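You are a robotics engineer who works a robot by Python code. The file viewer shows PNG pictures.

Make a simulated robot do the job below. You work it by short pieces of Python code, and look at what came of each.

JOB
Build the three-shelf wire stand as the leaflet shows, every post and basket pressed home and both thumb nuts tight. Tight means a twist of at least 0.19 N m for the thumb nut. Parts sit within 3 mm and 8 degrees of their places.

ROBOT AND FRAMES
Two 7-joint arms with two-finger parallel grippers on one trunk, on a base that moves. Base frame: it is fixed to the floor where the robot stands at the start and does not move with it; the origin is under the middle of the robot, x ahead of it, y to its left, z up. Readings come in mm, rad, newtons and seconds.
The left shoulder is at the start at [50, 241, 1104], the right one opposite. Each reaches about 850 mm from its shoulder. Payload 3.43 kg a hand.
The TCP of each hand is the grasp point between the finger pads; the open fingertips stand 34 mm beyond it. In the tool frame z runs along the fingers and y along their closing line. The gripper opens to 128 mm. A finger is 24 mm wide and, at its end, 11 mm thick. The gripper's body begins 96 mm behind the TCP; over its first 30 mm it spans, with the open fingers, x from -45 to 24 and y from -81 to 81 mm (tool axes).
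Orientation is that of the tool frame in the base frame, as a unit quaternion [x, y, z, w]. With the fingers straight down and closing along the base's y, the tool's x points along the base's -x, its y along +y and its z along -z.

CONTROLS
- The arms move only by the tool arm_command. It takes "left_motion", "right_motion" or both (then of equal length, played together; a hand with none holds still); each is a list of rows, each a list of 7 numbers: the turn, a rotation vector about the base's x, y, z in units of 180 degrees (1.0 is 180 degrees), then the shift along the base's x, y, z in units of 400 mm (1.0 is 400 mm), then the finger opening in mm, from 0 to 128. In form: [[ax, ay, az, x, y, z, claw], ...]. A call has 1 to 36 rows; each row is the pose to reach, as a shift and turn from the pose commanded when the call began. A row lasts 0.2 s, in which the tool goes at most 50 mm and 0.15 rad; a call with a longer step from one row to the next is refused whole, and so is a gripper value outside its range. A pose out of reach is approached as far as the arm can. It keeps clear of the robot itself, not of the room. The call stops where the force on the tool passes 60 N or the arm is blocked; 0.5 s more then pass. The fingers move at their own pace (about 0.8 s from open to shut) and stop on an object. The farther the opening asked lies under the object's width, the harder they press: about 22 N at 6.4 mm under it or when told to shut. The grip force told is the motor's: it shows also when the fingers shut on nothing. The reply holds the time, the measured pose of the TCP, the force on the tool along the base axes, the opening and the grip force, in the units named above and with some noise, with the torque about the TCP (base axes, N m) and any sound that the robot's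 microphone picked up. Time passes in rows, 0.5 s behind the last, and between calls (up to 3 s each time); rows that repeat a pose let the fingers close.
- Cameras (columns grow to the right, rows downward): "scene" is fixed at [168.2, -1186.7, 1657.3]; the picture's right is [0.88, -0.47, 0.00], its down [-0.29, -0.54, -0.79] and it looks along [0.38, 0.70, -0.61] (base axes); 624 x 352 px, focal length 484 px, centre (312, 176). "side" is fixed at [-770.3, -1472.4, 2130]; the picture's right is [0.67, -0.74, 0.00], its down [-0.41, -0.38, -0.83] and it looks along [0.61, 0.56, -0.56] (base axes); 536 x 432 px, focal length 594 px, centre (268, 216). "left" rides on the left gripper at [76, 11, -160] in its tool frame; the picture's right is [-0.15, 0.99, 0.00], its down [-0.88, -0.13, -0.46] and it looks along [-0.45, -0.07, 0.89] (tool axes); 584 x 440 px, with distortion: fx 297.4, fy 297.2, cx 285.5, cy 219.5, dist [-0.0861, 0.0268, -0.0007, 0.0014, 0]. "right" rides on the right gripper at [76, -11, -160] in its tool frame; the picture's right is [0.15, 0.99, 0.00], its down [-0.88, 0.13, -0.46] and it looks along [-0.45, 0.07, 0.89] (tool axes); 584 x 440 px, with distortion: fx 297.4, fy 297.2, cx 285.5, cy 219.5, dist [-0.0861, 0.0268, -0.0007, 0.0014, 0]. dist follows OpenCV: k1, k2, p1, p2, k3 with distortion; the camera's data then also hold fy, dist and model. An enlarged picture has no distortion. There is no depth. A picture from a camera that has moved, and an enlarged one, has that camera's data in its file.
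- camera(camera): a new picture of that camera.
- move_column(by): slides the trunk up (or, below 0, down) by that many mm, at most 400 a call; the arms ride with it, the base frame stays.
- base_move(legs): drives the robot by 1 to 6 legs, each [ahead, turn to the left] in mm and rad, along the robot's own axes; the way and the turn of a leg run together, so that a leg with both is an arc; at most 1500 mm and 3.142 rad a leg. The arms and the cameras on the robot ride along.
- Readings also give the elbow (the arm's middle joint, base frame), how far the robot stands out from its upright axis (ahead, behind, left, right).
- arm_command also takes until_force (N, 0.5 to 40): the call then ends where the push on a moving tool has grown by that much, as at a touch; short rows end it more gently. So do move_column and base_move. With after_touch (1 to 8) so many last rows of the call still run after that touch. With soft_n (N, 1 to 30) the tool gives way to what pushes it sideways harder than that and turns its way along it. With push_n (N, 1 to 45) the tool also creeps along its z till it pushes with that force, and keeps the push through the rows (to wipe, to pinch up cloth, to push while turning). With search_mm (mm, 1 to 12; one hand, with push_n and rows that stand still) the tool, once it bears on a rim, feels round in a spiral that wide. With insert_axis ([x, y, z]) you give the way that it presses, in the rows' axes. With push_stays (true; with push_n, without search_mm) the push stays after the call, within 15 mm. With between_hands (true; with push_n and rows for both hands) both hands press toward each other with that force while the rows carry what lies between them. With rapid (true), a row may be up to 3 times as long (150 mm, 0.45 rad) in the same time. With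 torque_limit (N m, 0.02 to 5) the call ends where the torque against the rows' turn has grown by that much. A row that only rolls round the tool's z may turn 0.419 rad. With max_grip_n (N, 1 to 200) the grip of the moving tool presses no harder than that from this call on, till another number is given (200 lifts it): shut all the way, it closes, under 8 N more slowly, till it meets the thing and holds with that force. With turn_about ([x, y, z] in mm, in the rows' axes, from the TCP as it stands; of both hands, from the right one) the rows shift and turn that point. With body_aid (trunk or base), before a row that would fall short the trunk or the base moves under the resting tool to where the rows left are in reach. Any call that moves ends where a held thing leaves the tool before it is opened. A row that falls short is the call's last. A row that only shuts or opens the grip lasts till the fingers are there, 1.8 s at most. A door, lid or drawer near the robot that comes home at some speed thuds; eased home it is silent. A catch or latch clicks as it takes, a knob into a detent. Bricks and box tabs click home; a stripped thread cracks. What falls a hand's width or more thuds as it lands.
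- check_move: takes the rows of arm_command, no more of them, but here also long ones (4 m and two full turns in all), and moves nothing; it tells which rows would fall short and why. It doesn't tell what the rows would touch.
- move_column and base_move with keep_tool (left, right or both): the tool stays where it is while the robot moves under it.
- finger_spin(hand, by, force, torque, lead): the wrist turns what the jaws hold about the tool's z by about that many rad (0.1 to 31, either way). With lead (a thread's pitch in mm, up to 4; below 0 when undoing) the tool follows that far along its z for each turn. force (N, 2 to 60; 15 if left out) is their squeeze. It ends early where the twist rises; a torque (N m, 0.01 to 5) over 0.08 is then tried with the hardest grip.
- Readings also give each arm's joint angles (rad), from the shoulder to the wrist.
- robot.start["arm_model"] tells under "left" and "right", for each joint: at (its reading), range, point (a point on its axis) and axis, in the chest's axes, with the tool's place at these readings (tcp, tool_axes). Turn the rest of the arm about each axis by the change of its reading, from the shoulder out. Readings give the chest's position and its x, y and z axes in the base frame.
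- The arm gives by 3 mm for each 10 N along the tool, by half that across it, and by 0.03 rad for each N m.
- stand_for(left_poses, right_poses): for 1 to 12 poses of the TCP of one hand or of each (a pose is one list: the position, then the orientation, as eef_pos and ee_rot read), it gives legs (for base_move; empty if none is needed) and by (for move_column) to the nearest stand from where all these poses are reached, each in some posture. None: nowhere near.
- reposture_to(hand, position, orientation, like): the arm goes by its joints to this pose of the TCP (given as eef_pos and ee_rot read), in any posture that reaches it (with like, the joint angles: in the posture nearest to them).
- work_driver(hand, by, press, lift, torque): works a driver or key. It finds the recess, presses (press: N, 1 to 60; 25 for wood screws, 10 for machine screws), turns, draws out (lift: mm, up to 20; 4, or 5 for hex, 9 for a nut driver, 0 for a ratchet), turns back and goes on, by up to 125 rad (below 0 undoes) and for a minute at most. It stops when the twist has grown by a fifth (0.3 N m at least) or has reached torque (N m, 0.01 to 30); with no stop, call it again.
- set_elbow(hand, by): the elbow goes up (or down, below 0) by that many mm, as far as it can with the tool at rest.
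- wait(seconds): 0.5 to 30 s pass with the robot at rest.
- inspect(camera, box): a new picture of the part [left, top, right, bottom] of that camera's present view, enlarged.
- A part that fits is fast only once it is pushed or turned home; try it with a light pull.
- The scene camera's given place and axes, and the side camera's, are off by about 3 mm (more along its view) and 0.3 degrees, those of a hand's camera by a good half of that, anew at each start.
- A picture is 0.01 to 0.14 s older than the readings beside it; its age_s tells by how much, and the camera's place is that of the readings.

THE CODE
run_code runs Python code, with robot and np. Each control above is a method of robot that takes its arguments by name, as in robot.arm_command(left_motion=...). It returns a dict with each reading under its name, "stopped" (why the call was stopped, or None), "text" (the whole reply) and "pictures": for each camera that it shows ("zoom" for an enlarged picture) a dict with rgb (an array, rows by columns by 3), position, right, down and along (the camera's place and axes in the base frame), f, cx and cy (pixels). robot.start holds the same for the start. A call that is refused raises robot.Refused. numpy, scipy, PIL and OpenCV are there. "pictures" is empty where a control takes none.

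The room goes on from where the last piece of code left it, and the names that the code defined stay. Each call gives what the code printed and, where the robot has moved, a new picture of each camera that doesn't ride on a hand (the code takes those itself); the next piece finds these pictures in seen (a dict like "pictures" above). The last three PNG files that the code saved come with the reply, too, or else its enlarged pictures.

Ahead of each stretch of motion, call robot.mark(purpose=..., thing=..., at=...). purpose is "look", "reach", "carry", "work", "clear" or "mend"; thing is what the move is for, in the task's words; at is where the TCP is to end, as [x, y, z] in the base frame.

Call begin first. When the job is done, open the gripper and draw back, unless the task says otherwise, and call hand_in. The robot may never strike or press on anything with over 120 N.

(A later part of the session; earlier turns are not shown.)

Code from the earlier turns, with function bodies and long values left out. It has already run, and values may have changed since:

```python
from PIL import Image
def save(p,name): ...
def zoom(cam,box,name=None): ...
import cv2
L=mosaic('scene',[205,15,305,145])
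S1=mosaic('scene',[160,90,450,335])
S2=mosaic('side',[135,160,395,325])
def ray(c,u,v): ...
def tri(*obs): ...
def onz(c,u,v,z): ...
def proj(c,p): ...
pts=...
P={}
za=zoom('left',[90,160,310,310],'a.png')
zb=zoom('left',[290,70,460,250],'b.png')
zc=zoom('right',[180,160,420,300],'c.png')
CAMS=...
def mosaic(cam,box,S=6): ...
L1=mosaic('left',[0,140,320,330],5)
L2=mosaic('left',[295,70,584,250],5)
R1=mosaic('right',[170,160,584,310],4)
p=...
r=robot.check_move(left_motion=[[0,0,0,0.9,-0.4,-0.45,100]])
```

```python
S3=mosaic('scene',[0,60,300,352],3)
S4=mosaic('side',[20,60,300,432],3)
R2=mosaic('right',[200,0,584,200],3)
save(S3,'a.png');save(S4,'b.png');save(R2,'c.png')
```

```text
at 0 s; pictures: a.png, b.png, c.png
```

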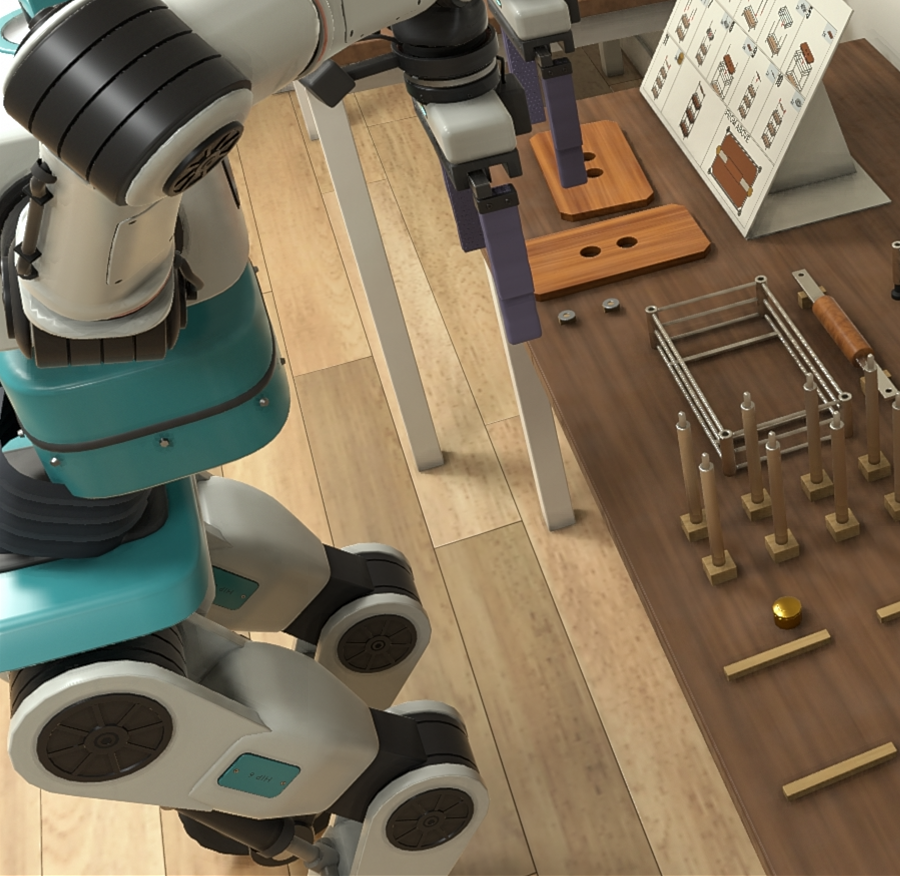

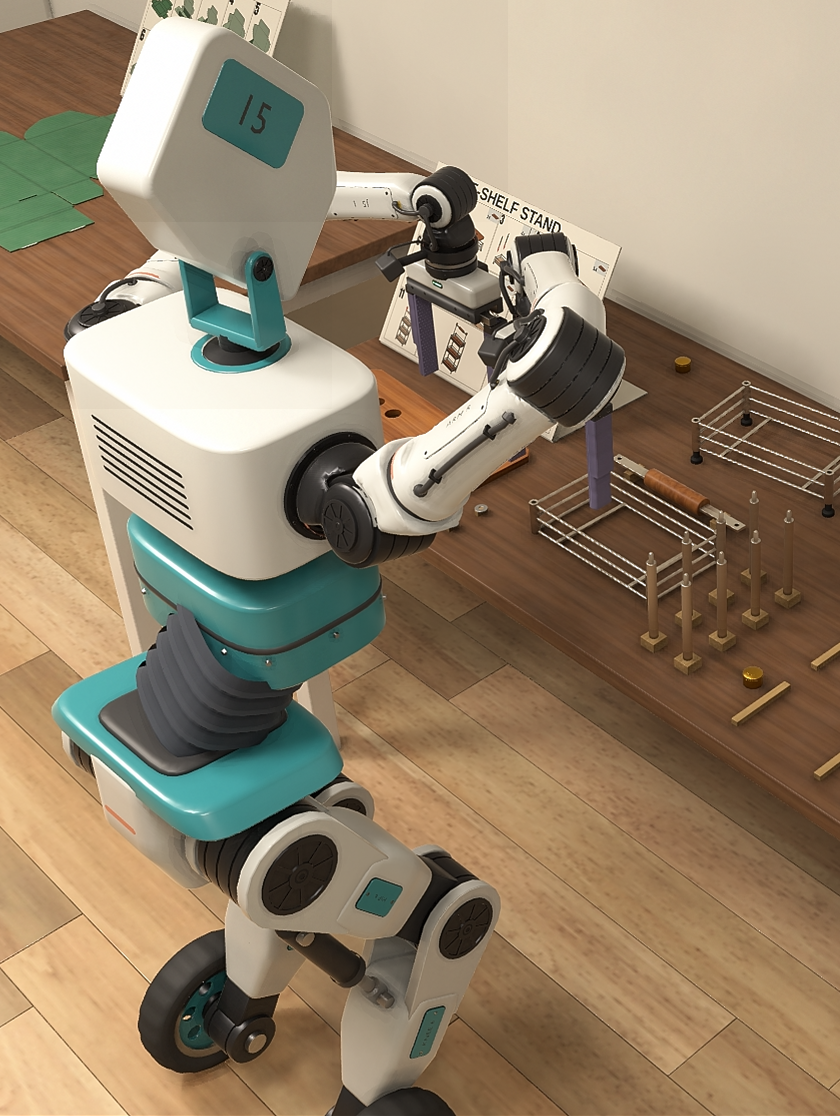

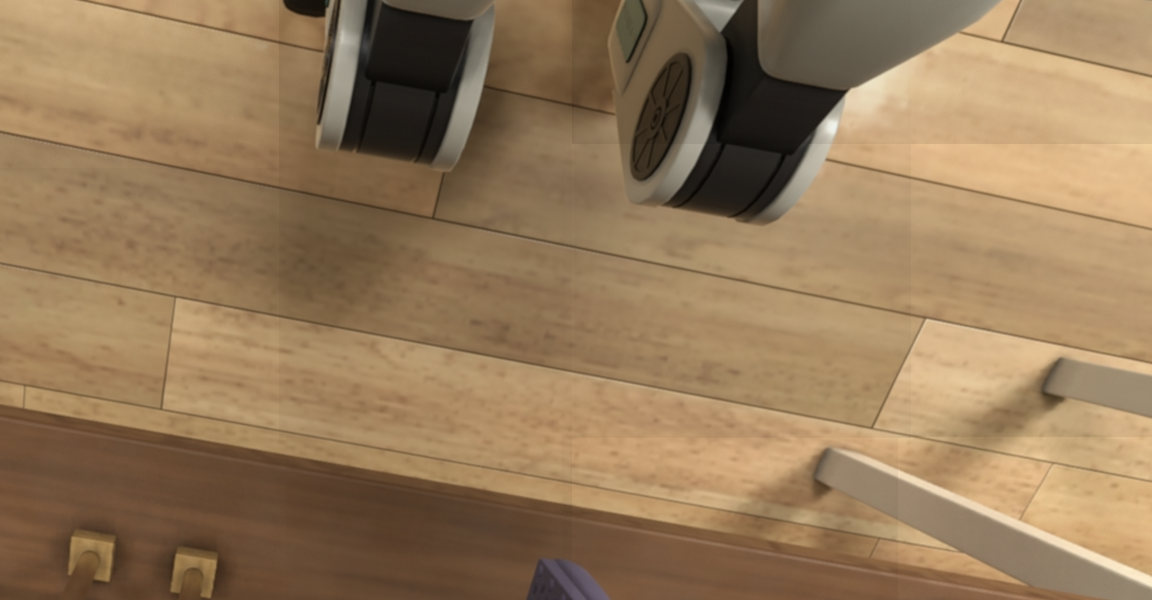

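```python
for k,(a,b) in {'hip':((105,738),(302,875)),'knee':((430,820),(466,926)),'bolt1':((264,402),(334,648)),'bolt2':((165,442),(268,661)),'bolt3':((56,461),(224,650)),'pelvis':((205,585),(338,762)),'waistfront':((288,410),(383,620))}.items():
    print(k,*tri((S3,*a),(S4,*b)))
for uv in [(530,345),(640,585),(780,876)]: print('edge',onz(S3,*uv,690))
print('edge R',onz(R2,0,418,690),onz(R2,800,552,690))
print('edge L',onz(L2,0,55,690),onz(L2,400,3,690))
s0=seen['scene']
for uv in [(513,285),(290,73),(395,349)]: print('corner',onz(s0,*uv,690))
print('leg',onz(S3,558,528,0),onz(S3,430,468,0))
print('leaflet', onz(S1,533,297,690),onz(S1,822,223,690),onz(L,49,450,690))
from scipy.spatial.transform import Rotation as Rot
from scipy.optimize import least_squares
OBS=[]  # (point name, cam dict, u, v, sigma px)
def add(name,c,u,v,s=1.2): OBS.append((name,c,u,v,s))
for k,(a,b) in pts.items():
    if k.startswith('rail') or k=='B_fr' or k.startswith('nut'): continue
    add(k,S1,*a);add(k,S2,*b)
add('M_nl',L1,1292,237);add('M_fl',L1,1357,612);add('M_nr',L1,490,328);add('M_nr',R1,496,296)
add('M_fl',S1,562,378);add('M_nr',S1,491,688);add('M_fr',S1,730,613)
add('h1',L1,1465.5,691.5);add('h2',L1,807,754.5)
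add('w',L2,118.5,424);add('w',R1,1148,309);add('w2',L2,105.5,241);add('w2',R1,1196,217);add('w2',S1,174,451)
add('p1',R1,354,269);add('p2',R1,176,242);add('p3',R1,332,412);add('p4',R1,166,388)
add('p1',L1,10,552,2);add('p3',L1,146,757,2)
add('A1',L2,505.5,408);add('A1',R1,1352.5,359.5);add('A2',R1,1308,432.5);add('A1',S1,220.5,323);add('A2',S1,293.5,304)
add('B1',L2,1099.5,519.5);add('B2',L2,1254,510.5);add('B1',R1,1609.5,495);add('B1',S1,226,165,2);add('B1',S2,96,227)
CAL={k:np.zeros(6) for k in CAMS}
def corr(c,cal=None):
    e=(cal or CAL)[c['cam']]
    R0=np.array([c['right'],c['down'],c['along']]).T
    u_,_,vt=np.linalg.svd(R0);R0=u_@vt
    R=R0@Rot.from_rotvec(e[:3]*1e-3).as_matrix()
    d=dict(c);d['position']=np.array(c['position'])+R0@e[3:];d['right'],d['down'],d['along']=R.T
    return d
def bundle(extra=None,verbose=True):
    global CAL,P
    names=sorted(set(o[0] for o in OBS));P0=[]
    for n in names:
        ob=[(corr(o[1]),o[2],o[3]) for o in OBS if o[0]==n]
        P0.append(tri(*ob)[0] if len(ob)>1 else (P[n] if n in P else onz(*ob[0],740)))
    cams=list(CAMS);idx={n:i for i,n in enumerate(names)}
    ucams={id(o[1]):o[1] for o in OBS}
    def res(x,split=False):
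        cal={k:x[6*i:6*i+6] for i,k in enumerate(cams)};pp=x[24:].reshape(-1,3)
        cc={i:corr(c,cal) for i,c in ucams.items()}
        r=[(proj(cc[id(c)],pp[idx[n]])-[u,v])/s for n,c,u,v,s in OBS]
        pr=[cal[k]/(np.array([4,4,4,2.5,2.5,4]) if k in('scene','side') else np.array([2.5,2.5,2.5,1.5,1.5,2])) for k in cams]
        ex=extra({n:pp[i] for n,i in idx.items()}) if extra else []
        if split: return r
        return np.concatenate(r+pr+[np.array(ex,float)])
    x0=np.concatenate([np.concatenate([CAL[k] for k in cams]),np.ravel(P0)])
    s=least_squares(res,x0,loss='soft_l1',f_scale=2)
    CAL={k:s.x[6*i:6*i+6] for i,k in enumerate(cams)}
    for n,i in idx.items(): P[n]=s.x[24+3*i:27+3*i]
    if verbose:
        print(CAL)
        for o,r in zip(OBS,res(s.x,True)):
            if np.abs(r).max()>1.8: print('res',o[0],o[1]['cam'],r*o[4])
    return s
def extra0(p):
    e=[]
    for g in (['M_nl','M_fl','M_nr','M_fr','T_nl','T_fl','T_nr','T_fr'],['B_nl','B_fl','B_nr'],['p%d'%i for i in range(1,9)],['w','w2'],['A1','A2','B1','B2'],['h1','h2'],['T_ul','T_ur']):
        m=np.mean([p[k][2] for k in g]); e+=[(p[k][2]-m)/0.2 for k in g]
    return e
s=bundle(extra0)
for k in sorted(P): print(k,P[k])
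D=lambda a,b:round(float(np.linalg.norm(P[a]-P[b])),1)
print([D(x+a,x+b) for x in 'MT' for a,b in(('_nl','_fl'),('_nr','_fr'),('_nl','_nr'),('_fl','_fr'))],D('B_nl','B_fl'),D('B_nl','B_nr'),D('h1','h2'),D('T_ul','T_ur'),D('A1','A2'),D('B1','B2'))
```

```text
hip [ -80.5 -184.8  660.7] [0.45146757888772787, 0.4514675788878105]
knee [ 132.8 -176.3  391.8] [2.975403235092194, 2.975403235092211]
bolt1 [107.6 -12.5 798.4] [20.326360134121614, 20.326360134121607]
bolt2 [ 25.8  -4.8 802.2] [2.254164457123029, 2.254164457123037]
bolt3 [-44.4 -47.5 865.3] [14.323394229242174, 14.323394229242208]
pelvis [  23.7 -120.8  723.9] [5.484711611828386, 5.484711611828413]
waistfront [130.5 -89.7 853.1] [7.7751703046161005, 7.775170304615877]
edge [376.5 138.7 690. ]
edge [ 364.3 -259.8  690. ]
edge [ 358.7 -589.1  690. ]
edge R [ 355.7 -349.8  690. ] [366.2 126.2 690. ]
edge L [370.3 122.3 690. ] [373.2 227.9 690. ]
corner [ 999.7 -719.7  690. ]
corner [1042.7  647.   690. ]
corner [ 627.7 -726.   690. ]
leg [429.1 583.4  -0. ] [280.4 826.6   0. ]
leaflet [667.1 223.8 690. ] [859.8 216.3 690. ] [680.5 653.8 690. ]
{'scene': array([  0.9, -16.6,   4.6,  19.1,   4.4,   3.1]), 'side': array([-0.8,  3.1,  0.6, -4.1,  1. , -2.5]), 'left': array([ -2.1, -13.6,   3.8,  -2.8,  -1.7, -10.5]), 'right': array([-1.4,  1.8, -6.7,  2.6,  4. ,  2.3])}
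res T_nr side [ 2.8 -1.7]
res M_nl scene [-3.6  0.7]
res p1 scene [ 3.5 -0.6]
res p3 scene [ 3.7 -0.4]
res p7 side [-2.4  0.6]
res h2 side [ 3.4 -0.8]
res M_nr left [5.5 3. ]
res M_nr right [-24.2  -8.9]
res M_nr scene [-8.1  2. ]
res w right [-2.3 -1.4]
res w2 right [-0.9 -4. ]
res p1 right [2.  3.8]
res p3 right [1.4 2.5]
res p1 left [  -9.2 -220.9]
res p3 left [  -5.  -200.3]
res B1 right [0.7 3.5]
res B1 scene [5.9 2.6]
A1 [473.4 242.5 720.6]
A2 [516.5 241.5 720.6]
B1 [531.7 411.5 720.6]
B2 [536.1 454.7 720.6]
B_fl [877.2  20.5 776.5]
B_fr [ 931.8 -177.8  755.6]
B_nl [755.8   6.7 776.5]
B_nr [ 783.1 -217.6  776.5]
M_fl [607.6  43.3 757.8]
M_fr [ 603.5 -183.   757.8]
M_nl [483.6  47.6 757.8]
M_nr [ 477.  -179.2  758. ]
T_fl [ 904.8 -286.8  757.8]
T_fr [ 899.7 -511.   757.8]
T_nl [ 783.1 -282.9  757.8]
T_nr [ 777.8 -507.9  757.8]
T_ul [ 850.5 -276.3  888.6]
T_ur [ 845.1 -508.4  888.6]
h1 [664.5  69.2 729.4]
h2 [ 658.4 -163.8  729.5]
hole1 [ 664.6 -583.3  713. ]
hole2 [ 708.  -585.   713.6]
nutL [949.3 225.1 704.7]
nutR [ 465.4 -361.   708.8]
p1 [ 432.5 -226.9  838.4]
p2 [ 429.7 -288.   838.7]
p3 [ 492.5 -228.4  838.5]
p4 [ 490.  -289.3  838.6]
p5 [ 551.4 -230.5  838.6]
p6 [ 549.9 -290.9  838.6]
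p7 [ 611.1 -232.4  838.6]
p8 [ 610.3 -292.9  838.6]
railc [ 678.  -405.6  690.2]
railc2 [ 389.7 -532.2  692. ]
w [462.4 135.5 718.4]
w2 [412.7 137.1 718.4]
[124.0, 126.5, 226.9, 226.4, 121.8, 121.9, 225.1, 224.3] 122.2 225.9 233.1 232.2 43.1 43.4
at 0 s; pictures: none, as the robot has not moved
```

```python
OBS[:]=[o for o in OBS if not (o[0] in('p1','p3') and o[1] is L1)]
add('p3',L1,10,552,2.5);add('p5',L1,146,757,2.5)
CAL={k:np.zeros(6) for k in CAMS}
s=bundle(extra0)
for k in sorted(P): print(k,P[k])
print([D(x+a,x+b) for x in 'MT' for a,b in(('_nl','_fl'),('_nr','_fr'),('_nl','_nr'),('_fl','_fr'))],D('B_nl','B_fl'),D('B_nl','B_nr'),D('h1','h2'),D('T_ul','T_ur'),D('A1','A2'),D('B1','B2'))
```

```text
{'scene': array([-1. , -2.2,  1.2, -0.8,  2.7, -0. ]), 'side': array([-1.8,  1.5, -0.8, -0.9,  0.2, -0.1]), 'left': array([ 0.7, -0.2,  0.4,  0. , -0.7,  0.4]), 'right': array([-1.4,  0.8, -2.9, -0.2,  2. , -1. ])}
A1 [478.6 250.7 710.5]
A2 [522.7 249.6 710.5]
B1 [536.9 422.5 710.5]
B2 [540.6 466.3 710.5]
B_fl [885.5  28.7 768.2]
B_fr [ 931.8 -177.8  755.6]
B_nl [762.4  14.4 768.2]
B_nr [ 789.5 -210.4  768.2]
M_fl [613.3  51.8 748.3]
M_fr [ 607.6 -174.6  748.3]
M_nl [489.3  55.  748.3]
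M_nr [ 483.4 -171.1  748.3]
T_fl [ 914.  -278.9  748.3]
T_fr [ 908.3 -504.8  748.3]
T_nl [ 790.2 -275.1  748.3]
T_nr [ 784.1 -501.6  748.3]
T_ul [ 852.  -274.1  886.4]
T_ur [ 846.2 -506.2  886.4]
h1 [671.4  78.4 718.6]
h2 [ 665.3 -153.8  718.6]
hole1 [ 661.8 -584.9  714.5]
hole2 [ 706.1 -586.   713.9]
nutL [949.3 225.1 704.7]
nutR [ 465.4 -361.   708.8]
p1 [ 427.8 -231.5  841.4]
p2 [ 426.2 -291.7  841.5]
p3 [ 487.8 -233.   841.4]
p4 [ 486.3 -293.2  841.4]
p5 [ 548.  -234.5  841.4]
p6 [ 546.2 -294.6  841.4]
p7 [ 607.6 -236.6  841.4]
p8 [ 606.6 -296.5  841.4]
railc [ 678.  -405.6  690.2]
railc2 [ 389.7 -532.2  692. ]
w [467.9 142.9 708. ]
w2 [417.9 144.1 708. ]
[124.0, 124.2, 226.2, 226.4, 123.9, 124.3, 226.5, 226.0] 123.9 226.5 232.3 232.2 44.1 44.0
at 0 s; pictures: none, as the robot has not moved
```

```python
AM=robot.start['arm_model']
def fk(hand,q):
    m=AM[hand];R=np.eye(3);t=np.zeros(3);Js=[];el=None
    for i in range(7):
        a=np.array(m['axis'][i]);a=a/np.linalg.norm(a);p=np.array(m['point'][i])
        Js.append((R@p+t,R@a))
        Ri=Rot.from_rotvec(a*(q[i]-m['at'][i])).as_matrix()
        t=t+R@(p-Ri@p);R=R@Ri
    return R@np.array(m['tcp'])+t,R@np.array(m['tool_axes']).T,Js
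def ik(hand,p,R,q0,it=60):
    lo,hi=np.array(AM[hand]['range']).T;lo=lo+0.05;hi=hi-0.05;q=np.clip(q0,lo,hi)
    for k in range(it):
        pp,RR,Js=fk(hand,q)
        e=np.concatenate([(p-pp)/300,Rot.from_matrix(R@RR.T).as_rotvec()])
        if np.abs(e).max()<1e-3: return q,0
        J=np.array([np.concatenate([np.cross(a,pp-o)/300,a]) for o,a in Js]).T
        free=np.ones(7,bool)
        for _ in range(3):
            Jf=J*free;dq=Jf.T@np.linalg.solve(Jf@Jf.T+0.003*np.eye(6),e)
            bad=((q+dq<lo)&(q<=lo+1e-6))|((q+dq>hi)&(q>=hi-1e-6))
            if not bad.any():break
            free&=~bad
        q=np.clip(q+dq*min(1,0.5/max(1e-9,np.abs(dq).max())),lo,hi)
    return q,np.linalg.norm(e[:3])*300+np.linalg.norm(e[3:])*100
RD=np.diag([-1.,1,-1])
def Rt(yaw=0,lean=0,roll=0):
    # yaw about base z (deg); lean: fingers tip forward about the closing line; roll about hand's forward axis
    return Rot.from_euler('z',yaw,degrees=True).as_matrix()@Rot.from_euler('y',-lean,degrees=True).as_matrix()@Rot.from_euler('x',roll,degrees=True).as_matrix()@RD
def quat(R): return list(Rot.from_matrix(R).as_quat())
def pose(p,R): return [float(v) for v in p]+[float(v) for v in quat(R)]
for h in('left','right'):
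    p,R,Js=fk(h,AM[h]['at']);print([np.linalg.norm(Js[3][0]-Js[1][0]),np.linalg.norm(Js[5][0]-Js[3][0]),np.linalg.norm(p-Js[5][0])])
cS1=corr(S1);cS2=corr(S2);cS3=corr(S3);cS4=corr(S4);cL1=corr(L1);cL2=corr(L2);cR1=corr(R1);cR2=corr(R2)
ZT=698.4
print('edge',onz(cR2,0,418,ZT),onz(cR2,800,552,ZT),onz(cL2,0,55,ZT))
print('nuts',onz(cS1,614,1031,ZT+18),onz(cS2,816,745,ZT+18),onz(cS1,940,162,ZT+18),onz(cS2,676,123,ZT+18))
tests={'board':dict(right_poses=[pose([837,-91,770],Rt(7))]),
'boardL':dict(left_poses=[pose([837,-91,770],Rt(7))]),
'postfr':dict(right_poses=[pose([912,-196,890],Rt(0))]),
'postfr2':dict(right_poses=[pose([912,-196,1080],Rt(0))]),
'nutr':dict(right_poses=[pose([851,-206,1280],Rt(0))]),
'nutl':dict(left_poses=[pose([823,24,1280],Rt(0))]),
'nutl_r':dict(right_poses=[pose([823,24,1280],Rt(0))]),
'nutpick':dict(left_poses=[pose([935,208,735],Rt(0))]),
'post2':dict(right_poses=[pose([426,-291,830],Rt(0)),pose([912,-196,890],Rt(0))]),
}
for k,v in tests.items():
    print(k,robot.stand_for(**v)['text'])
```

```text
[np.float64(310.649657975025), np.float64(300.69181897750394), np.float64(236.0000847457475)]
[np.float64(310.7110232997858), np.float64(300.7056534220799), np.float64(236.00021186431167)]
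edge [ 356.4 -348.   698.4] [365.5 121.9 698.4] [369.2 122.2 698.4]
nuts [ 457.4 -371.3  716.4] [ 456.3 -372.2  716.4] [931.4 202.1 716.4] [930.1 201.9 716.4]
board legs: [[150.0, 0.0], [0.0, 1.047]]
by: -200.0
boardL legs: [[0.0, -0.464], [167.7, 0.0], [0.0, -0.583]]
by: -200.0
postfr legs: [[0.0, -0.983], [270.4, 0.0], [0.0, 2.553]]
by: 0.0
postfr2 legs: [[0.0, -0.983], [270.4, 0.0], [0.0, 2.553]]
by: 0.0
nutr legs: None
by: None
nutl legs: [[0.0, 0.785], [212.1, 0.0], [0.0, -2.356]]
by: 100.0
nutl_r legs: [[0.0, 0.785], [212.1, 0.0], [0.0, 0.785]]
by: 100.0
nutpick legs: [[0.0, 0.464], [167.7, 0.0], [0.0, -1.511]]
by: -200.0
post2 legs: [[0.0, -0.464], [167.7, 0.0], [0.0, 2.035]]
by: 0.0
at 0 s; pictures: scene, side
```

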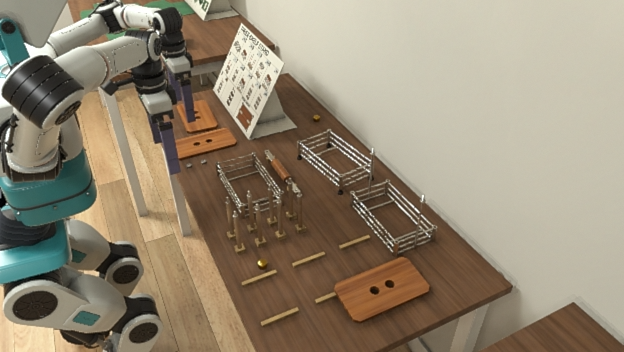

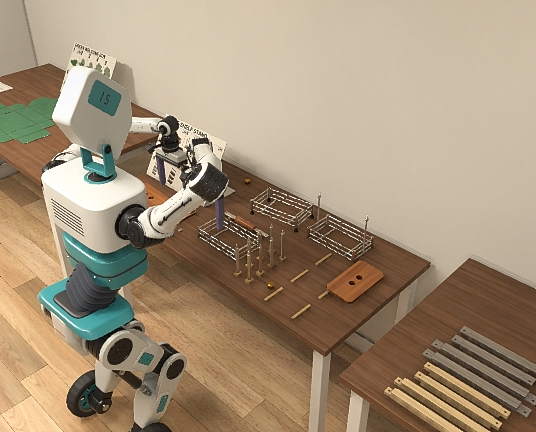

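```python
rng=np.random.default_rng(0)
SEEDS=[np.array(AM['left']['at']),np.array([1.2,1.2,-1.2,1.2,-1.4,1.6,-1.8]),np.array([0.5,1.8,-0.5,1.5,0.5,1.2,0.0]),np.array([1.8,0.4,-2.2,0.8,-0.8,1.6,0]),np.array([2.2,0.5,0,0.8,0,-1.5,0])]
def mirror(q): return np.array([q[0],q[1],-q[2],q[3],-q[4],q[5],-q[6]])
def reach(hand,p,R,n=6):
    lo,hi=np.array(AM[hand]['range']).T
    seeds=[s if hand=='left' else mirror(s) for s in SEEDS]+[rng.uniform(lo,hi) for _ in range(n)]
    for s in seeds:
        q,e=ik(hand,np.array(p,float),R,s,40)
        if e<1: return q
    return None
import time
t=time.time()
for dz in (-350,-250,-150,-50,0,50,100):
    out=[]
    for dy in (0,-120,-240):
        lo_,hi_=250,700
        for _ in range(6):
            m=(lo_+hi_)/2
            if reach('left',[m,241+dy,dz],Rt(0),2) is not None: lo_=m
            else: hi_=m
        out.append(round(lo_))
    print(dz,out)
print(time.time()-t)
```

```text
-350 [651, 637, 602]
-250 [658, 644, 609]
-150 [651, 644, 602]
-50 [630, 616, 580]
0 [609, 602, 559]
50 [588, 573, 531]
100 [545, 538, 489]
21.168893814086914
at 0 s; pictures: none, as the robot has not moved
```

```python
CMD={'left':(np.array([428.5,101.0,967.5]),RD.copy()),'right':(np.array([305.3,-212.7,1037.0]),RD.copy())}
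def row(hand,p,R,w,base=None):
    p0,R0=base or CMD[hand]
    return [float(v) for v in Rot.from_matrix(R@R0.T).as_rotvec()/np.pi]+[float(v) for v in (np.array(p,float)-p0)/400]+[float(w)]
def chk(hand,*poses):
    r=robot.check_move(**{hand+'_motion':[row(hand,p,R,40) for p,R in poses]});return r['text']
t=time.time()
for p in ([200,-231,830],[200,-291,830],[170,-291,830],[200,-291,704],[170,-231,704],[170,-291,704],[230,-143,620],[200,-143,620]):
    for yaw in (0,90,-90):
        print(p,yaw,chk('right',(p,Rt(yaw)))[:230])
print(time.time()-t)
```

```text
[200, -231, 830] 0 right hand would fall short: row 1 (row 1: joint 4 at its end (1 is at the shoulder); short by 134.0 mm and 0.0 rad; the last pose is in reach with the trunk moved by -250.0 mm; with body_aid the robot looks for a place from which
[200, -231, 830] 90 right hand would fall short: row 1 (row 1: joint 4 at its end (1 is at the shoulder); short by 133.0 mm and 0.89 rad; the last pose is in reach with the trunk moved by -250.0 mm; with body_aid the robot looks for a place from whic
[200, -231, 830] -90 right hand would fall short: row 1 (row 1: joint 4 at its end (1 is at the shoulder); short by 134.0 mm and 0.89 rad; the last pose is in reach with the trunk moved by -250.0 mm; with body_aid the robot looks for a place from whic
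[200, -291, 830] 0 right hand would fall short: row 1 (row 1: joint 4 at its end (1 is at the shoulder); short by 142.0 mm and 0.0 rad; the last pose is in reach with the trunk moved by -200.0 mm; with body_aid the robot looks for a place from which
[200, -291, 830] 90 right hand would fall short: row 1 (row 1: joint 4 at its end (1 is at the shoulder); short by 141.0 mm and 0.89 rad; the last pose is in reach with the trunk moved by -200.0 mm; with body_aid the robot looks for a place from whic
[200, -291, 830] -90 right hand would fall short: row 1 (row 1: joint 4 at its end (1 is at the shoulder); short by 142.0 mm and 0.908 rad; the last pose is in reach with the trunk moved by -200.0 mm; with body_aid the robot looks for a place from whi
[170, -291, 830] 0 right hand would fall short: row 1 (row 1: joint 4 at its end (1 is at the shoulder); short by 164.0 mm and 0.0 rad; the last pose is in reach with the trunk moved by -250.0 mm; with body_aid the robot looks for a place from which
[170, -291, 830] 90 right hand would fall short: row 1 (row 1: joint 4 at its end (1 is at the shoulder); short by 165.0 mm and 0.995 rad; no clear posture reaches the last pose from here; it does with the base -100.0 mm ahead and 0.0 to the left; it
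[170, -291, 830] -90 right hand would fall short: row 1 (row 1: joint 4 at its end (1 is at the shoulder); short by 166.0 mm and 0.995 rad; no clear posture reaches the last pose from here; it does with the base -100.0 mm ahead and 0.0 to the left; it
[200, -291, 704] 0 right hand would fall short: row 1 (row 1: joint 4 at its end (1 is at the shoulder); short by 236.0 mm and 0.0 rad; another posture of the arm reaches the last pose; with body_aid the robot looks for a place from which the rows a
[200, -291, 704] 90 right hand would fall short: row 1 (row 1: joint 4 at its end (1 is at the shoulder); short by 234.0 mm and 1.012 rad; another posture of the arm reaches the last pose; with body_aid the robot looks for a place from which the rows
[200, -291, 704] -90 right hand would fall short: row 1 (row 1: joint 4 at its end (1 is at the shoulder); short by 235.0 mm and 1.03 rad; another posture of the arm reaches the last pose; with body_aid the robot looks for a place from which the rows 
[170, -231, 704] 0 right hand would fall short: row 1 (row 1: joint 4 at its end (1 is at the shoulder); short by 249.0 mm and 0.0 rad; the last pose is in reach with the trunk moved by 50.0 mm; with body_aid the robot looks for a place from which t
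[170, -231, 704] 90 right hand would fall short: row 1 (row 1: joint 4 at its end (1 is at the shoulder); short by 250.0 mm and 1.082 rad; the last pose is in reach with the trunk moved by 50.0 mm; with body_aid the robot looks for a place from which
[170, -231, 704] -90 right hand would fall short: row 1 (row 1: joint 4 at its end (1 is at the shoulder); short by 251.0 mm and 1.082 rad; the last pose is in reach with the trunk moved by 50.0 mm; with body_aid the robot looks for a place from which
[170, -291, 704] 0 right hand would fall short: row 1 (row 1: joint 4 at its end (1 is at the shoulder); short by 258.0 mm and 0.0 rad; the last pose is in reach with the trunk moved by 50.0 mm; with body_aid the robot looks for a place from which t
[170, -291, 704] 90 right hand would fall short: row 1 (row 1: joint 4 at its end (1 is at the shoulder); short by 257.0 mm and 1.082 rad; the last pose is in reach with the trunk moved by 50.0 mm; with body_aid the robot looks for a place from which
[170, -291, 704] -90 right hand would fall short: row 1 (row 1: joint 4 at its end (1 is at the shoulder); short by 258.0 mm and 1.082 rad; the last pose is in reach with the trunk moved by 50.0 mm; with body_aid the robot looks for a place from which
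[230, -143, 620] 0 right hand would fall short: row 1 (row 1: joint 1, 2 at its end (1 is at the shoulder); short by 156.0 mm and 0.0 rad; another posture of the arm reaches the last pose; with body_aid the robot looks for a place from which the row
[230, -143, 620] 90 right hand would fall short: row 1 (row 1: joint 1, 2 at its end (1 is at the shoulder); short by 157.0 mm and 0.576 rad; another posture of the arm reaches the last pose; with body_aid the robot looks for a place from which the r
[230, -143, 620] -90 right hand would fall short: row 1 (row 1: joint 1, 2 at its end (1 is at the shoulder); short by 157.0 mm and 0.576 rad; another posture of the arm reaches the last pose; with body_aid the robot looks for a place from which the r
[200, -143, 620] 0 right hand would fall short: row 1 (row 1: joint 4 at its end (1 is at the shoulder); short by 279.0 mm and 0.0 rad; the last pose is in reach with the trunk moved by -50.0 mm; with body_aid the robot looks for a place from which 
[200, -143, 620] 90 right hand would fall short: row 1 (row 1: joint 4 at its end (1 is at the shoulder); short by 278.0 mm and 0.995 rad; the last pose is in reach with the trunk moved by -50.0 mm; with body_aid the robot looks for a place from whic
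[200, -143, 620] -90 right hand would fall short: row 1 (row 1: joint 4 at its end (1 is at the shoulder); short by 278.0 mm and 0.995 rad; the last pose is in reach with the trunk moved by -50.0 mm; with body_aid the robot looks for a place from whic
5.173171520233154
at 0 s; pictures: scene, side
```

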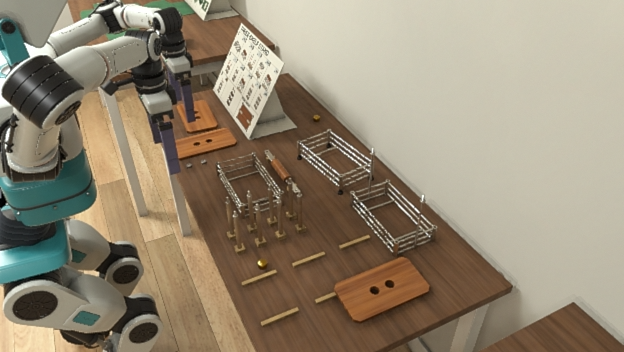

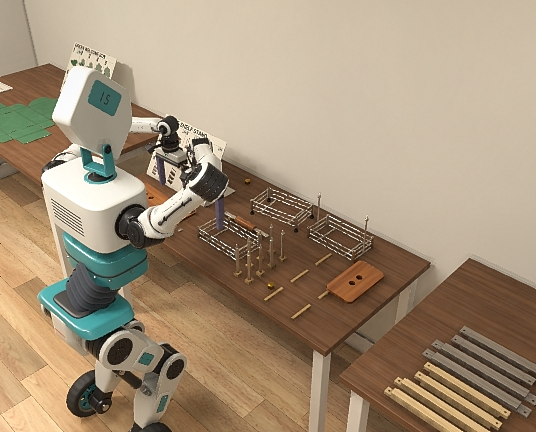

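```python
L['cam']='scene';cL=corr(L)
S5=mosaic('side',[135,110,260,215],6);cS5=corr(S5);save(S5,'a.png')
print('leaf bottom',onz(cS1,533,297,ZT),onz(cS1,822,223,ZT),onz(cL,49,450,ZT))
def bd(c,uvs,z): return np.array([onz(c,u,v,z) for u,v in uvs])
print('boardA',bd(cL2,[(293,151),(337,95),(706,48),(749,94),(304,797),(342,826)],710.5))
print('holeA',bd(cL2,[(461,412),(550,403),(512,364),(499,452)],710.5))
print('holeB1',bd(cL2,[(1055,530),(1144,508),(1115,479),(1085,560)],710.5))
print('boardB',bd(cL2,[(830,380),(884,334)],710.5))
print('washer',bd(cL2,[(73,241),(138,241),(105,206),(105,275),(92,241),(119,241)],708))
print('handle',bd(cL1,[(1491,670),(1494,707),(1455,691),(1476,691),(973,735),(1286,707)],718.6))
print('tube',bd(cL1,[(1269,237),(1315,237),(1279,237),(1305,237)],748.3))
```

```text
leaf bottom [655.9 206.8 698.4] [846.1 198.9 698.4] [668.8 631.9 698.4]
boardA [[402.3 194.5 710.5]
 [390.5 206.2 710.5]
 [393.1 298.9 710.5]
 [405.6 310.7 710.5]
 [595.9 189.8 710.5]
 [608.4 201.5 710.5]]
holeA [[477.9 238.4 710.5]
 [479.  263.  710.5]
 [466.4 252.2 710.5]
 [491.1 249.2 710.5]]
holeB1 [[538.3 410.3 710.5]
 [535.1 434.6 710.5]
 [524.9 424.5 710.5]
 [549.2 420.8 710.5]]
boardB [[483.8 340.  710.5]
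 [473.  353.2 710.5]]
washer [[416.6 135.5 708. ]
 [419.2 152.8 708. ]
 [409.  144.9 708. ]
 [426.7 143.1 708. ]
 [417.4 140.5 708. ]
 [418.4 147.7 708. ]]
handle [[663.8  88.1 718.6]
 [679.6  87.2 718.6]
 [670.8  74.8 718.6]
 [671.9  81.9 718.6]
 [665.3 -93.8 718.6]
 [669.1  16.3 718.6]]
tube [[488.4  48.8 748.3]
 [490.3  61.1 748.3]
 [488.8  51.5 748.3]
 [489.9  58.5 748.3]]
at 0 s; pictures: a.png
```

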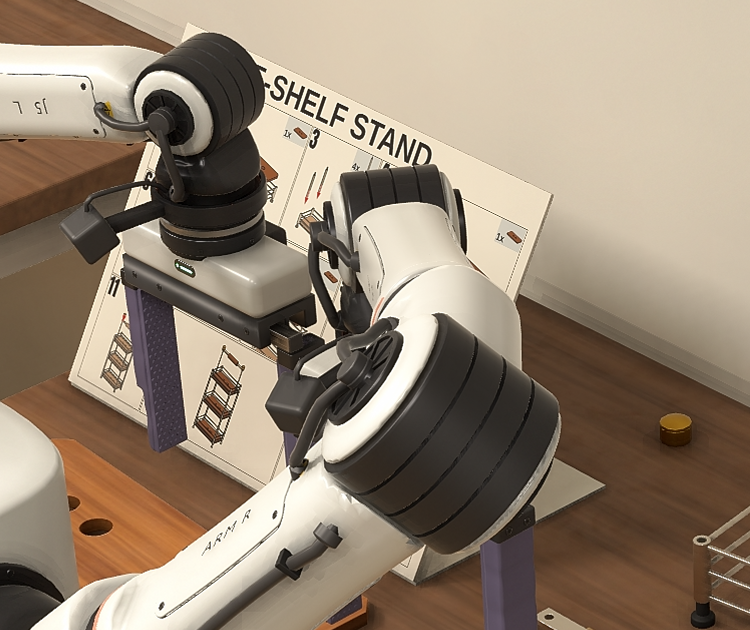

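```python
def big(c,k=2,name='a.png'):
    Image.fromarray(cv2.resize(c['rgb'],None,fx=k,fy=k,interpolation=cv2.INTER_CUBIC)).save(name)
F1=mosaic('scene',[150,95,200,180],6);F2=mosaic('left',[365,135,445,215],6);F3=mosaic('left',[150,175,215,240],6)
def hcat(ims,k=2):
    H=max(i.shape[0] for i in ims)
    o=np.hstack([np.pad(i,((0,H-i.shape[0]),(0,4),(0,0))) for i in ims])
    return cv2.resize(o,None,fx=k,fy=k,interpolation=cv2.INTER_CUBIC)
Image.fromarray(hcat([F1['rgb'],F2['rgb'],F3['rgb']],1.5)).save('a.png')
Image.fromarray(hcat([S1['rgb'][220:640,800:1320]],3)).save('b.png')
p,e=tri((cL,474,291),(cS5,552,195));print('leaf top right',p,e)
p,e=tri((cL,218,49),(cS5,187,23));print('leaf top left',p,e)
```

```text
leaf top right [801.4 194.7 964.3] [0.15444141659534005, 0.1544414165954762]
leaf top left [815.8 616.9 963.7] [0.09667768763310416, 0.09667768763357269]
at 0 s; pictures: a.png, b.png
```

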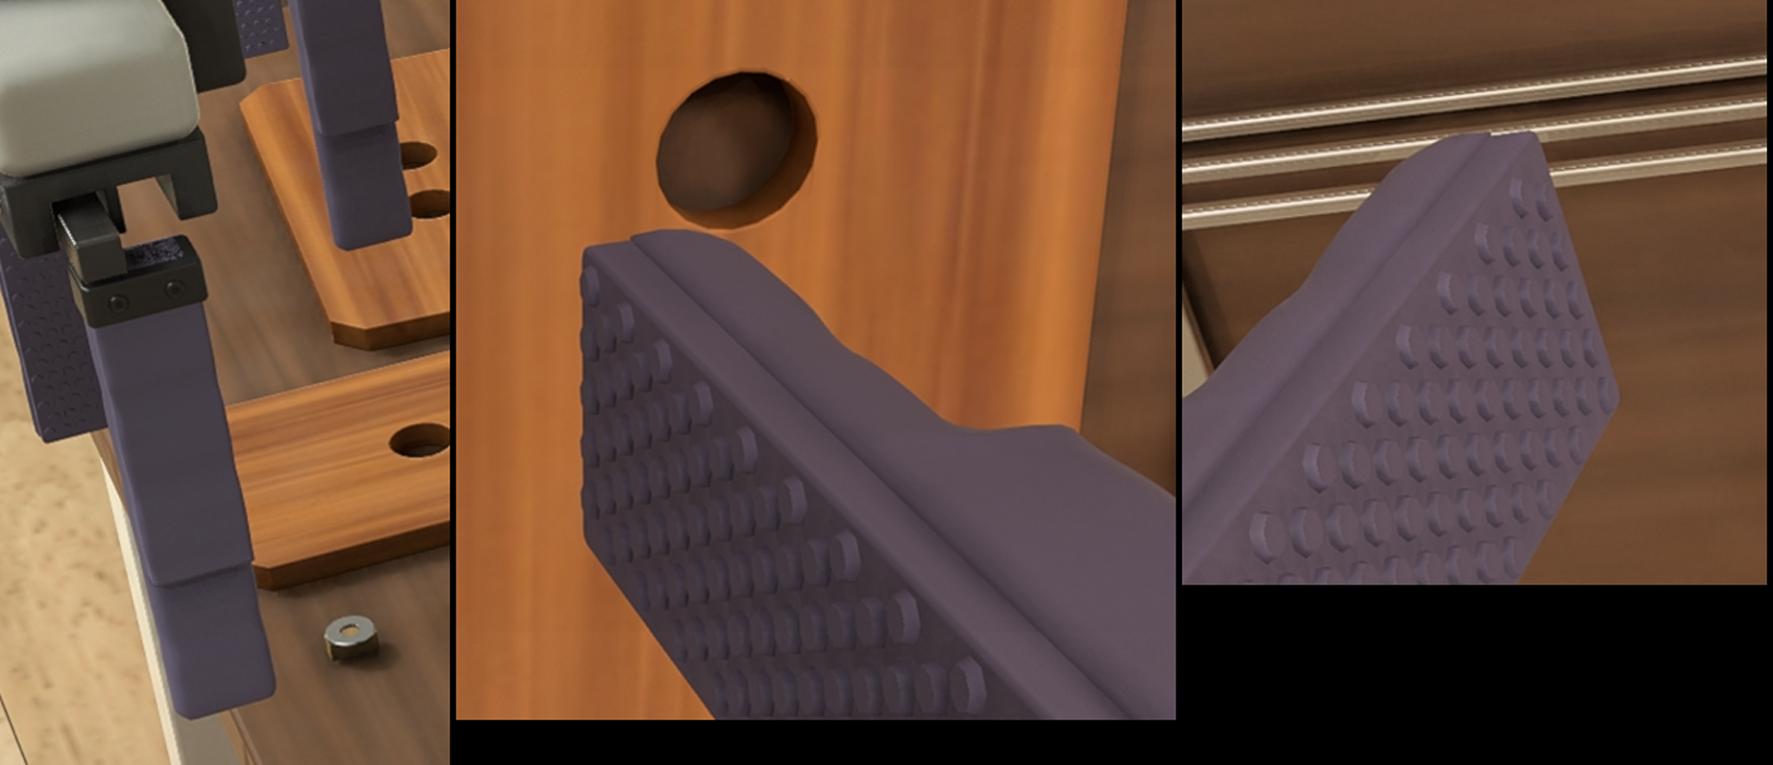

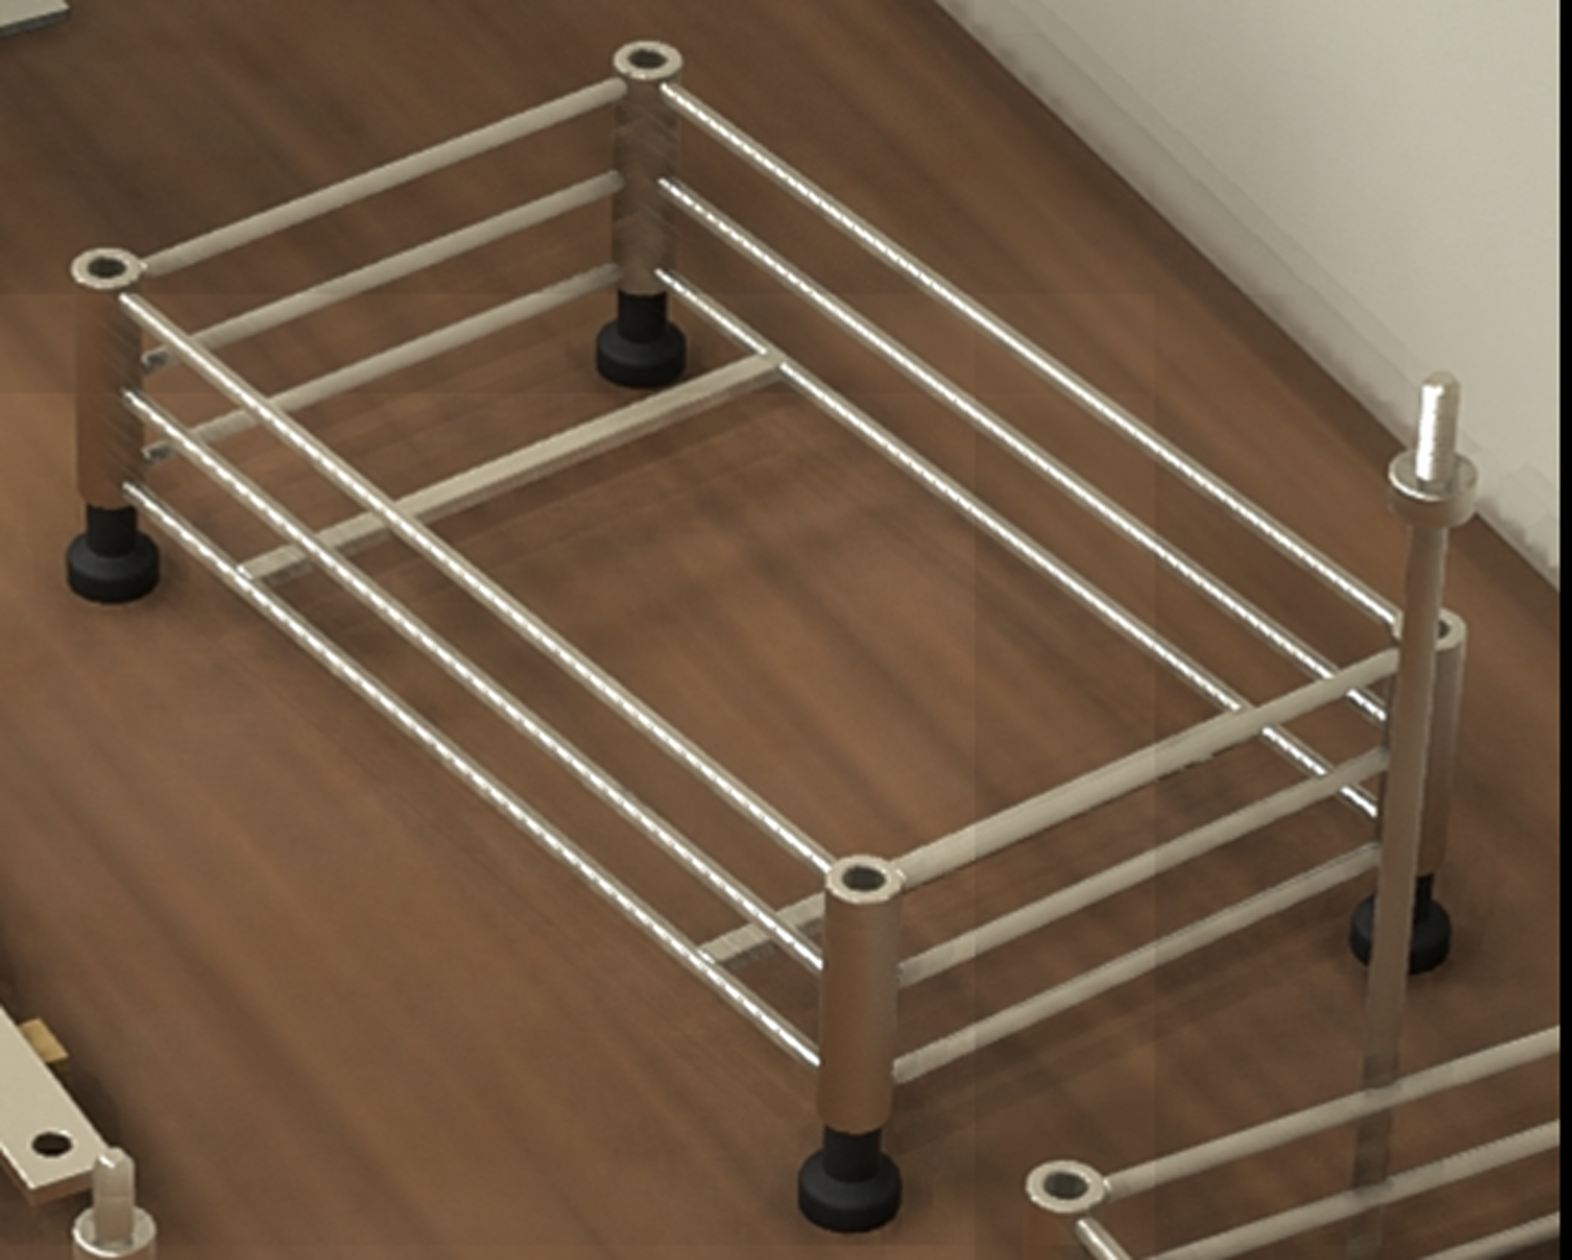

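```python
np.set_printoptions(precision=2)
def ikn(hand,p,R,q0,it=40):
    # IK, then drift in the null space away from joint limits
    lo,hi=np.array(AM[hand]['range']).T
    q,e=ik(hand,np.array(p,float),R,np.array(q0,float))
    if e>1: return q,e
    for k in range(it):
        pp,RR,Js=fk(hand,q)
        J=np.array([np.concatenate([np.cross(a,pp-o)/300,a]) for o,a in Js]).T
        n=np.linalg.svd(J)[2][-1]
        g=1/(q-lo)**2-1/(hi-q)**2
        st=np.clip(n@g*0.05,-0.08,0.08)
        q2,e2=ik(hand,np.array(p,float),R,q+n*st)
        if e2>1 or abs(st)<2e-3: break
        q=q2
    return q,e
qR=np.array([1.5,0.6,-1.4,1.5,-1.4,1.6,-1.5])
def show(hand,name,p,R,q0,ch):
    q,e=ikn(hand,np.array(p,float)-ch,R,q0);el=fk(hand,q)[2][3][0]+ch
    print(name,q,round(e,1),'elbow',np.round(el));return q
for s in ([1.5,0.6,1.4,1.5,-1.4,1.6,-1.5],[1.5,0.6,1.4,1.5,1.4,1.6,-1.5],[1.5,0.6,-1.4,1.5,1.4,1.6,-1.5],[1.5,0.6,-1.4,1.5,-1.4,1.6,-1.5]):
    q=show('right','basket',[776,-98,760],Rt(-83),s,np.array([185,0,1104]))
print(chk('right',([591,-98,900],Rt(-83)),([591,-98,760],Rt(-83))))
print(chk('left',([315,250,800],Rt(-90,45)),([315,270,725],Rt(-90,45))))
print(chk('left',([315,250,800],Rt(90,-45)),([315,270,725],Rt(90,-45))))
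```

```text
basket [ 1.42  0.17 -1.69  0.87 -1.59  1.37 -0.98] 0 elbow [ 540. -275. 1056.]
basket [ 0.94 -0.35  0.16  0.87  2.8   1.8  -1.58] 0 elbow [ 482. -137.  947.]
basket [ 1.43  0.17 -1.71  0.87 -1.58  1.36 -0.98] 0 elbow [ 541. -274. 1058.]
basket [ 1.42  0.17 -1.69  0.87 -1.59  1.37 -0.98] 0 elbow [ 540. -275. 1057.]
right hand would fall short: row 1, 2 (row 1: joint 1, 2 at its end (1 is at the shoulder); short by 142.0 mm and 0.593 rad; another posture of the arm reaches the last pose; with body_aid the robot looks for a place from which the rows are in reach)
left hand would fall short: row 1, 2 (row 1: joint 7 at its end (1 is at the shoulder); short by 107.0 mm and 0.733 rad; another posture of the arm reaches the last pose; with body_aid the robot looks for a place from which the rows are in reach)
every row is in reach
at 0 s; pictures: scene, side
```

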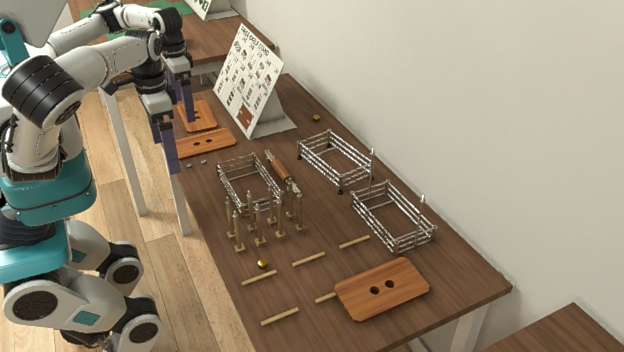

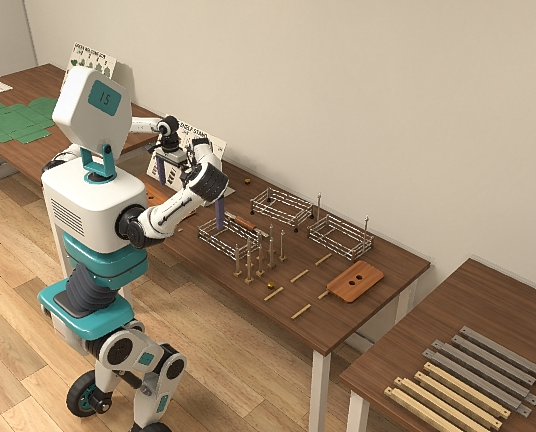

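```python
from scipy.ndimage import uniform_filter1d
from scipy.spatial.transform import Slerp
ST={}
LOG=[]
def upd(r):
    for k,v in r.items():
        if k not in('pictures','text'): ST[k]=v
    return r
upd(robot.start)
def cur(hand):
    return np.array(ST[hand+'_eef_pos'],float),Rot.from_quat(ST[hand+'_ee_rot']).as_matrix()
def rep(r,hands=('left','right')):
    upd(r)
    s='t=%s stopped=%s'%(r.get('time'),r.get('stopped'))
    for h in hands:
        if h+'_eef_pos' in r:
            s+='\n %s p=%s F=%s T=%s w=%s gf=%s q=%s'%(h,r[h+'_eef_pos'],r[h+'_wrist_force'],r[h+'_torque'],r[h+'_gripper_width'],r[h+'_gripper_force'],np.round(r[h+'_joint angles'],2))
    known=('time','left_eef','left_ee_rot','left_wrist','left_torque','left_gripper','left_joint','left_elbow','right_eef','right_ee_rot','right_wrist','right_torque','right_gripper','right_joint','right_elbow','trunk travel','robot x','stands out','chest')
    ex=[l for l in r['text'].split('\n') if not l.startswith(known)]
    s+='\n base %s chest %s %s'%(r.get('robot x, y, heading'),r.get('chest position'),ex)
    print(s);return r
robot.mark(purpose='reach',thing='footed basket',at=[776,-98,980])
r=rep(robot.base_move(legs=[[185,0]]))
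print(r['text'])
r=rep(robot.reposture_to(hand='right',position=[776,-98,980],orientation=quat(Rt(-83)),like=[1.75,0.2,-1.6,0.85,-1.6,1.6,-1.0]))
print(r['text'])
```

```text
t=1.8 stopped=None
 left p=[615.2, 100.6, 968.7] F=[-0.2, -0.1, 1.0] T=[0.02, 0.02, 0.02] w=128.0 gf=0.1 q=[ 1.71  0.52 -1.42  1.78 -1.41  1.76 -1.86]
 right p=[490.8, -212.9, 1036.5] F=[0.8, -0.5, 0.5] T=[-0.01, -0.01, 0.01] w=128.1 gf=0.1 q=[-0.26  2.37  0.72  2.22 -0.76  1.35 -2.18]
 base [183.8, 0.0, 0.002] chest [185.8, 0.2, 1102.7] []
time: 1.8
left_eef_pos: [615.2, 100.6, 968.7]
left_ee_rot: [0.0, 1.0, 0.0, 0.0]
left_wrist_force: [-0.2, -0.1, 1.0]
left_torque: [0.02, 0.02, 0.02]
left_gripper_width: 128.0
left_gripper_force: 0.1
left_joint angles: [1.709, 0.518, -1.424, 1.777, -1.407, 1.756, -1.859]
left_elbow: [512.1, 376.3, 1144.9]
right_eef_pos: [490.8, -212.9, 1036.5]
right_ee_rot: [0.0, 1.0, 0.001, 0.0]
right_wrist_force: [0.8, -0.5, 0.5]
right_torque: [-0.01, -0.01, 0.01]
right_gripper_width: 128.1
right_gripper_force: 0.1
right_joint angles: [-0.26, 2.372, 0.723, 2.218, -0.761, 1.349, -2.183]
right_elbow: [310.2, -446.3, 1323.9]
trunk travel left (down, up): [-275.0, 126.0]
robot x, y, heading: [183.8, 0.0, 0.002]
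stands out: [474.0, 280.0, 438.0, 519.0]
chest position: [185.8, 0.2, 1102.7]
chest axes: [[1.0, 0.0, -0.0004], [0.0, 1.0, 0.0], [0.0004, 0.0, 1.0]]
t=6.8 stopped=None
 left p=[615.6, 100.7, 969.0] F=[0.4, 0.1, 0.3] T=[-0.02, 0.03, 0.0] w=128.0 gf=0.1 q=[ 1.71  0.52 -1.42  1.78 -1.41  1.75 -1.86]
 right p=[776.7, -97.8, 979.5] F=[-0.1, 0.0, -0.1] T=[0.02, -0.02, -0.01] w=128.1 gf=0.0 q=[ 1.74  0.18 -1.5   0.88 -1.51  1.75 -0.98]
 base [183.3, -0.8, 0.003] chest [186.9, -0.4, 1104.9] []
time: 6.8
left_eef_pos: [615.6, 100.7, 969.0]
left_ee_rot: [0.0, 1.0, 0.0, 0.0]
left_wrist_force: [0.4, 0.1, 0.3]
left_torque: [-0.02, 0.03, 0.0]
left_gripper_width: 128.0
left_gripper_force: 0.1
left_joint angles: [1.707, 0.518, -1.424, 1.778, -1.408, 1.754, -1.857]
left_elbow: [511.6, 378.7, 1144.4]
right_eef_pos: [776.7, -97.8, 979.5]
right_ee_rot: [0.662, 0.75, 0.001, 0.002]
right_wrist_force: [-0.1, 0.0, -0.1]
right_torque: [0.02, -0.02, -0.01]
right_gripper_width: 128.1
right_gripper_force: 0.0
right_joint angles: [1.742, 0.178, -1.499, 0.881, -1.506, 1.754, -0.981]
right_elbow: [539.7, -276.9, 1159.7]
trunk travel left (down, up): [-275.0, 126.0]
robot x, y, heading: [183.3, -0.8, 0.003]
stands out: [672.0, 280.0, 438.0, 341.0]
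chest position: [186.9, -0.4, 1104.9]
chest axes: [[1.0, 0.0, 0.0], [0.0, 1.0, -0.0001], [0.0, 0.0001, 1.0]]
at 7 s; pictures: scene, side
```

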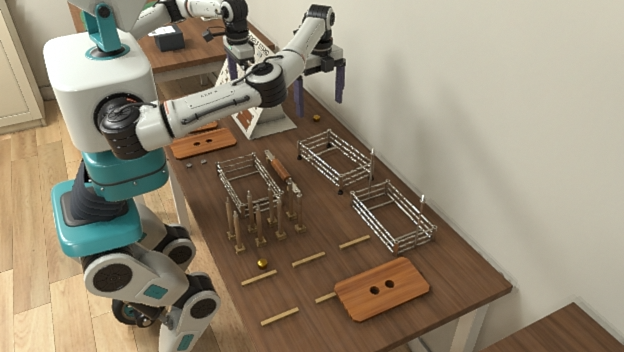

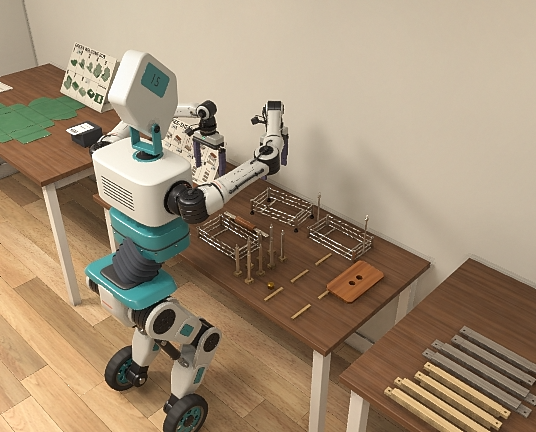

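```python
def shot(cam,S=3,box=None):
    W,H=CAMS[cam][:2]
    return mosaic(cam,box or [0,0,W,int(H*0.72)],S)
def overlay(c,pts_,name=None,k=1):
    im=c['rgb'].copy();cc=corr(c)
    if k!=1: im=cv2.resize(im,None,fx=k,fy=k,interpolation=cv2.INTER_CUBIC)
    for n,p in pts_.items():
        if (np.array(p)-cc['position'])@cc['along']<=0: continue
        u,v=(proj(cc,p)+0.5)*k-0.5
        if 0<=u<im.shape[1] and 0<=v<im.shape[0]:
            cv2.drawMarker(im,(int(round(u)),int(round(v))),(0,255,0),cv2.MARKER_CROSS,7,1)
            cv2.putText(im,n,(int(u)+8,int(v)-8),0,0.4,(0,255,255),1)
    if name: Image.fromarray(im).save(name)
    return im
P['B_fr']=P['B_fl']+P['B_nr']-P['B_nl']
R3=shot('right');L3=shot('left')
overlay(R3,P,'a.png');overlay(L3,P,'b.png')
def camtool(c,hand):
    p,R=cur(hand);return R.T@(c['position']-p),R.T@np.array([c['right'],c['down'],c['along']]).T
np.set_printoptions(precision=4)
print(camtool(R3,'right'),camtool(L3,'left'))
np.set_printoptions(precision=1)
```

```text
(array([  75.5681,  -12.6223, -160.3805]), array([[ 0.1466, -0.8813, -0.4492],
       [ 0.9892,  0.1303,  0.0671],
       [-0.0005, -0.4541,  0.8909]])) (array([  75.7,   11.1, -158.8]), array([[-0.1442, -0.8803, -0.452 ],
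       [ 0.9895, -0.1281, -0.0663],
       [ 0.0005, -0.4568,  0.8895]]))
at 7 s; pictures: a.png, b.png
```

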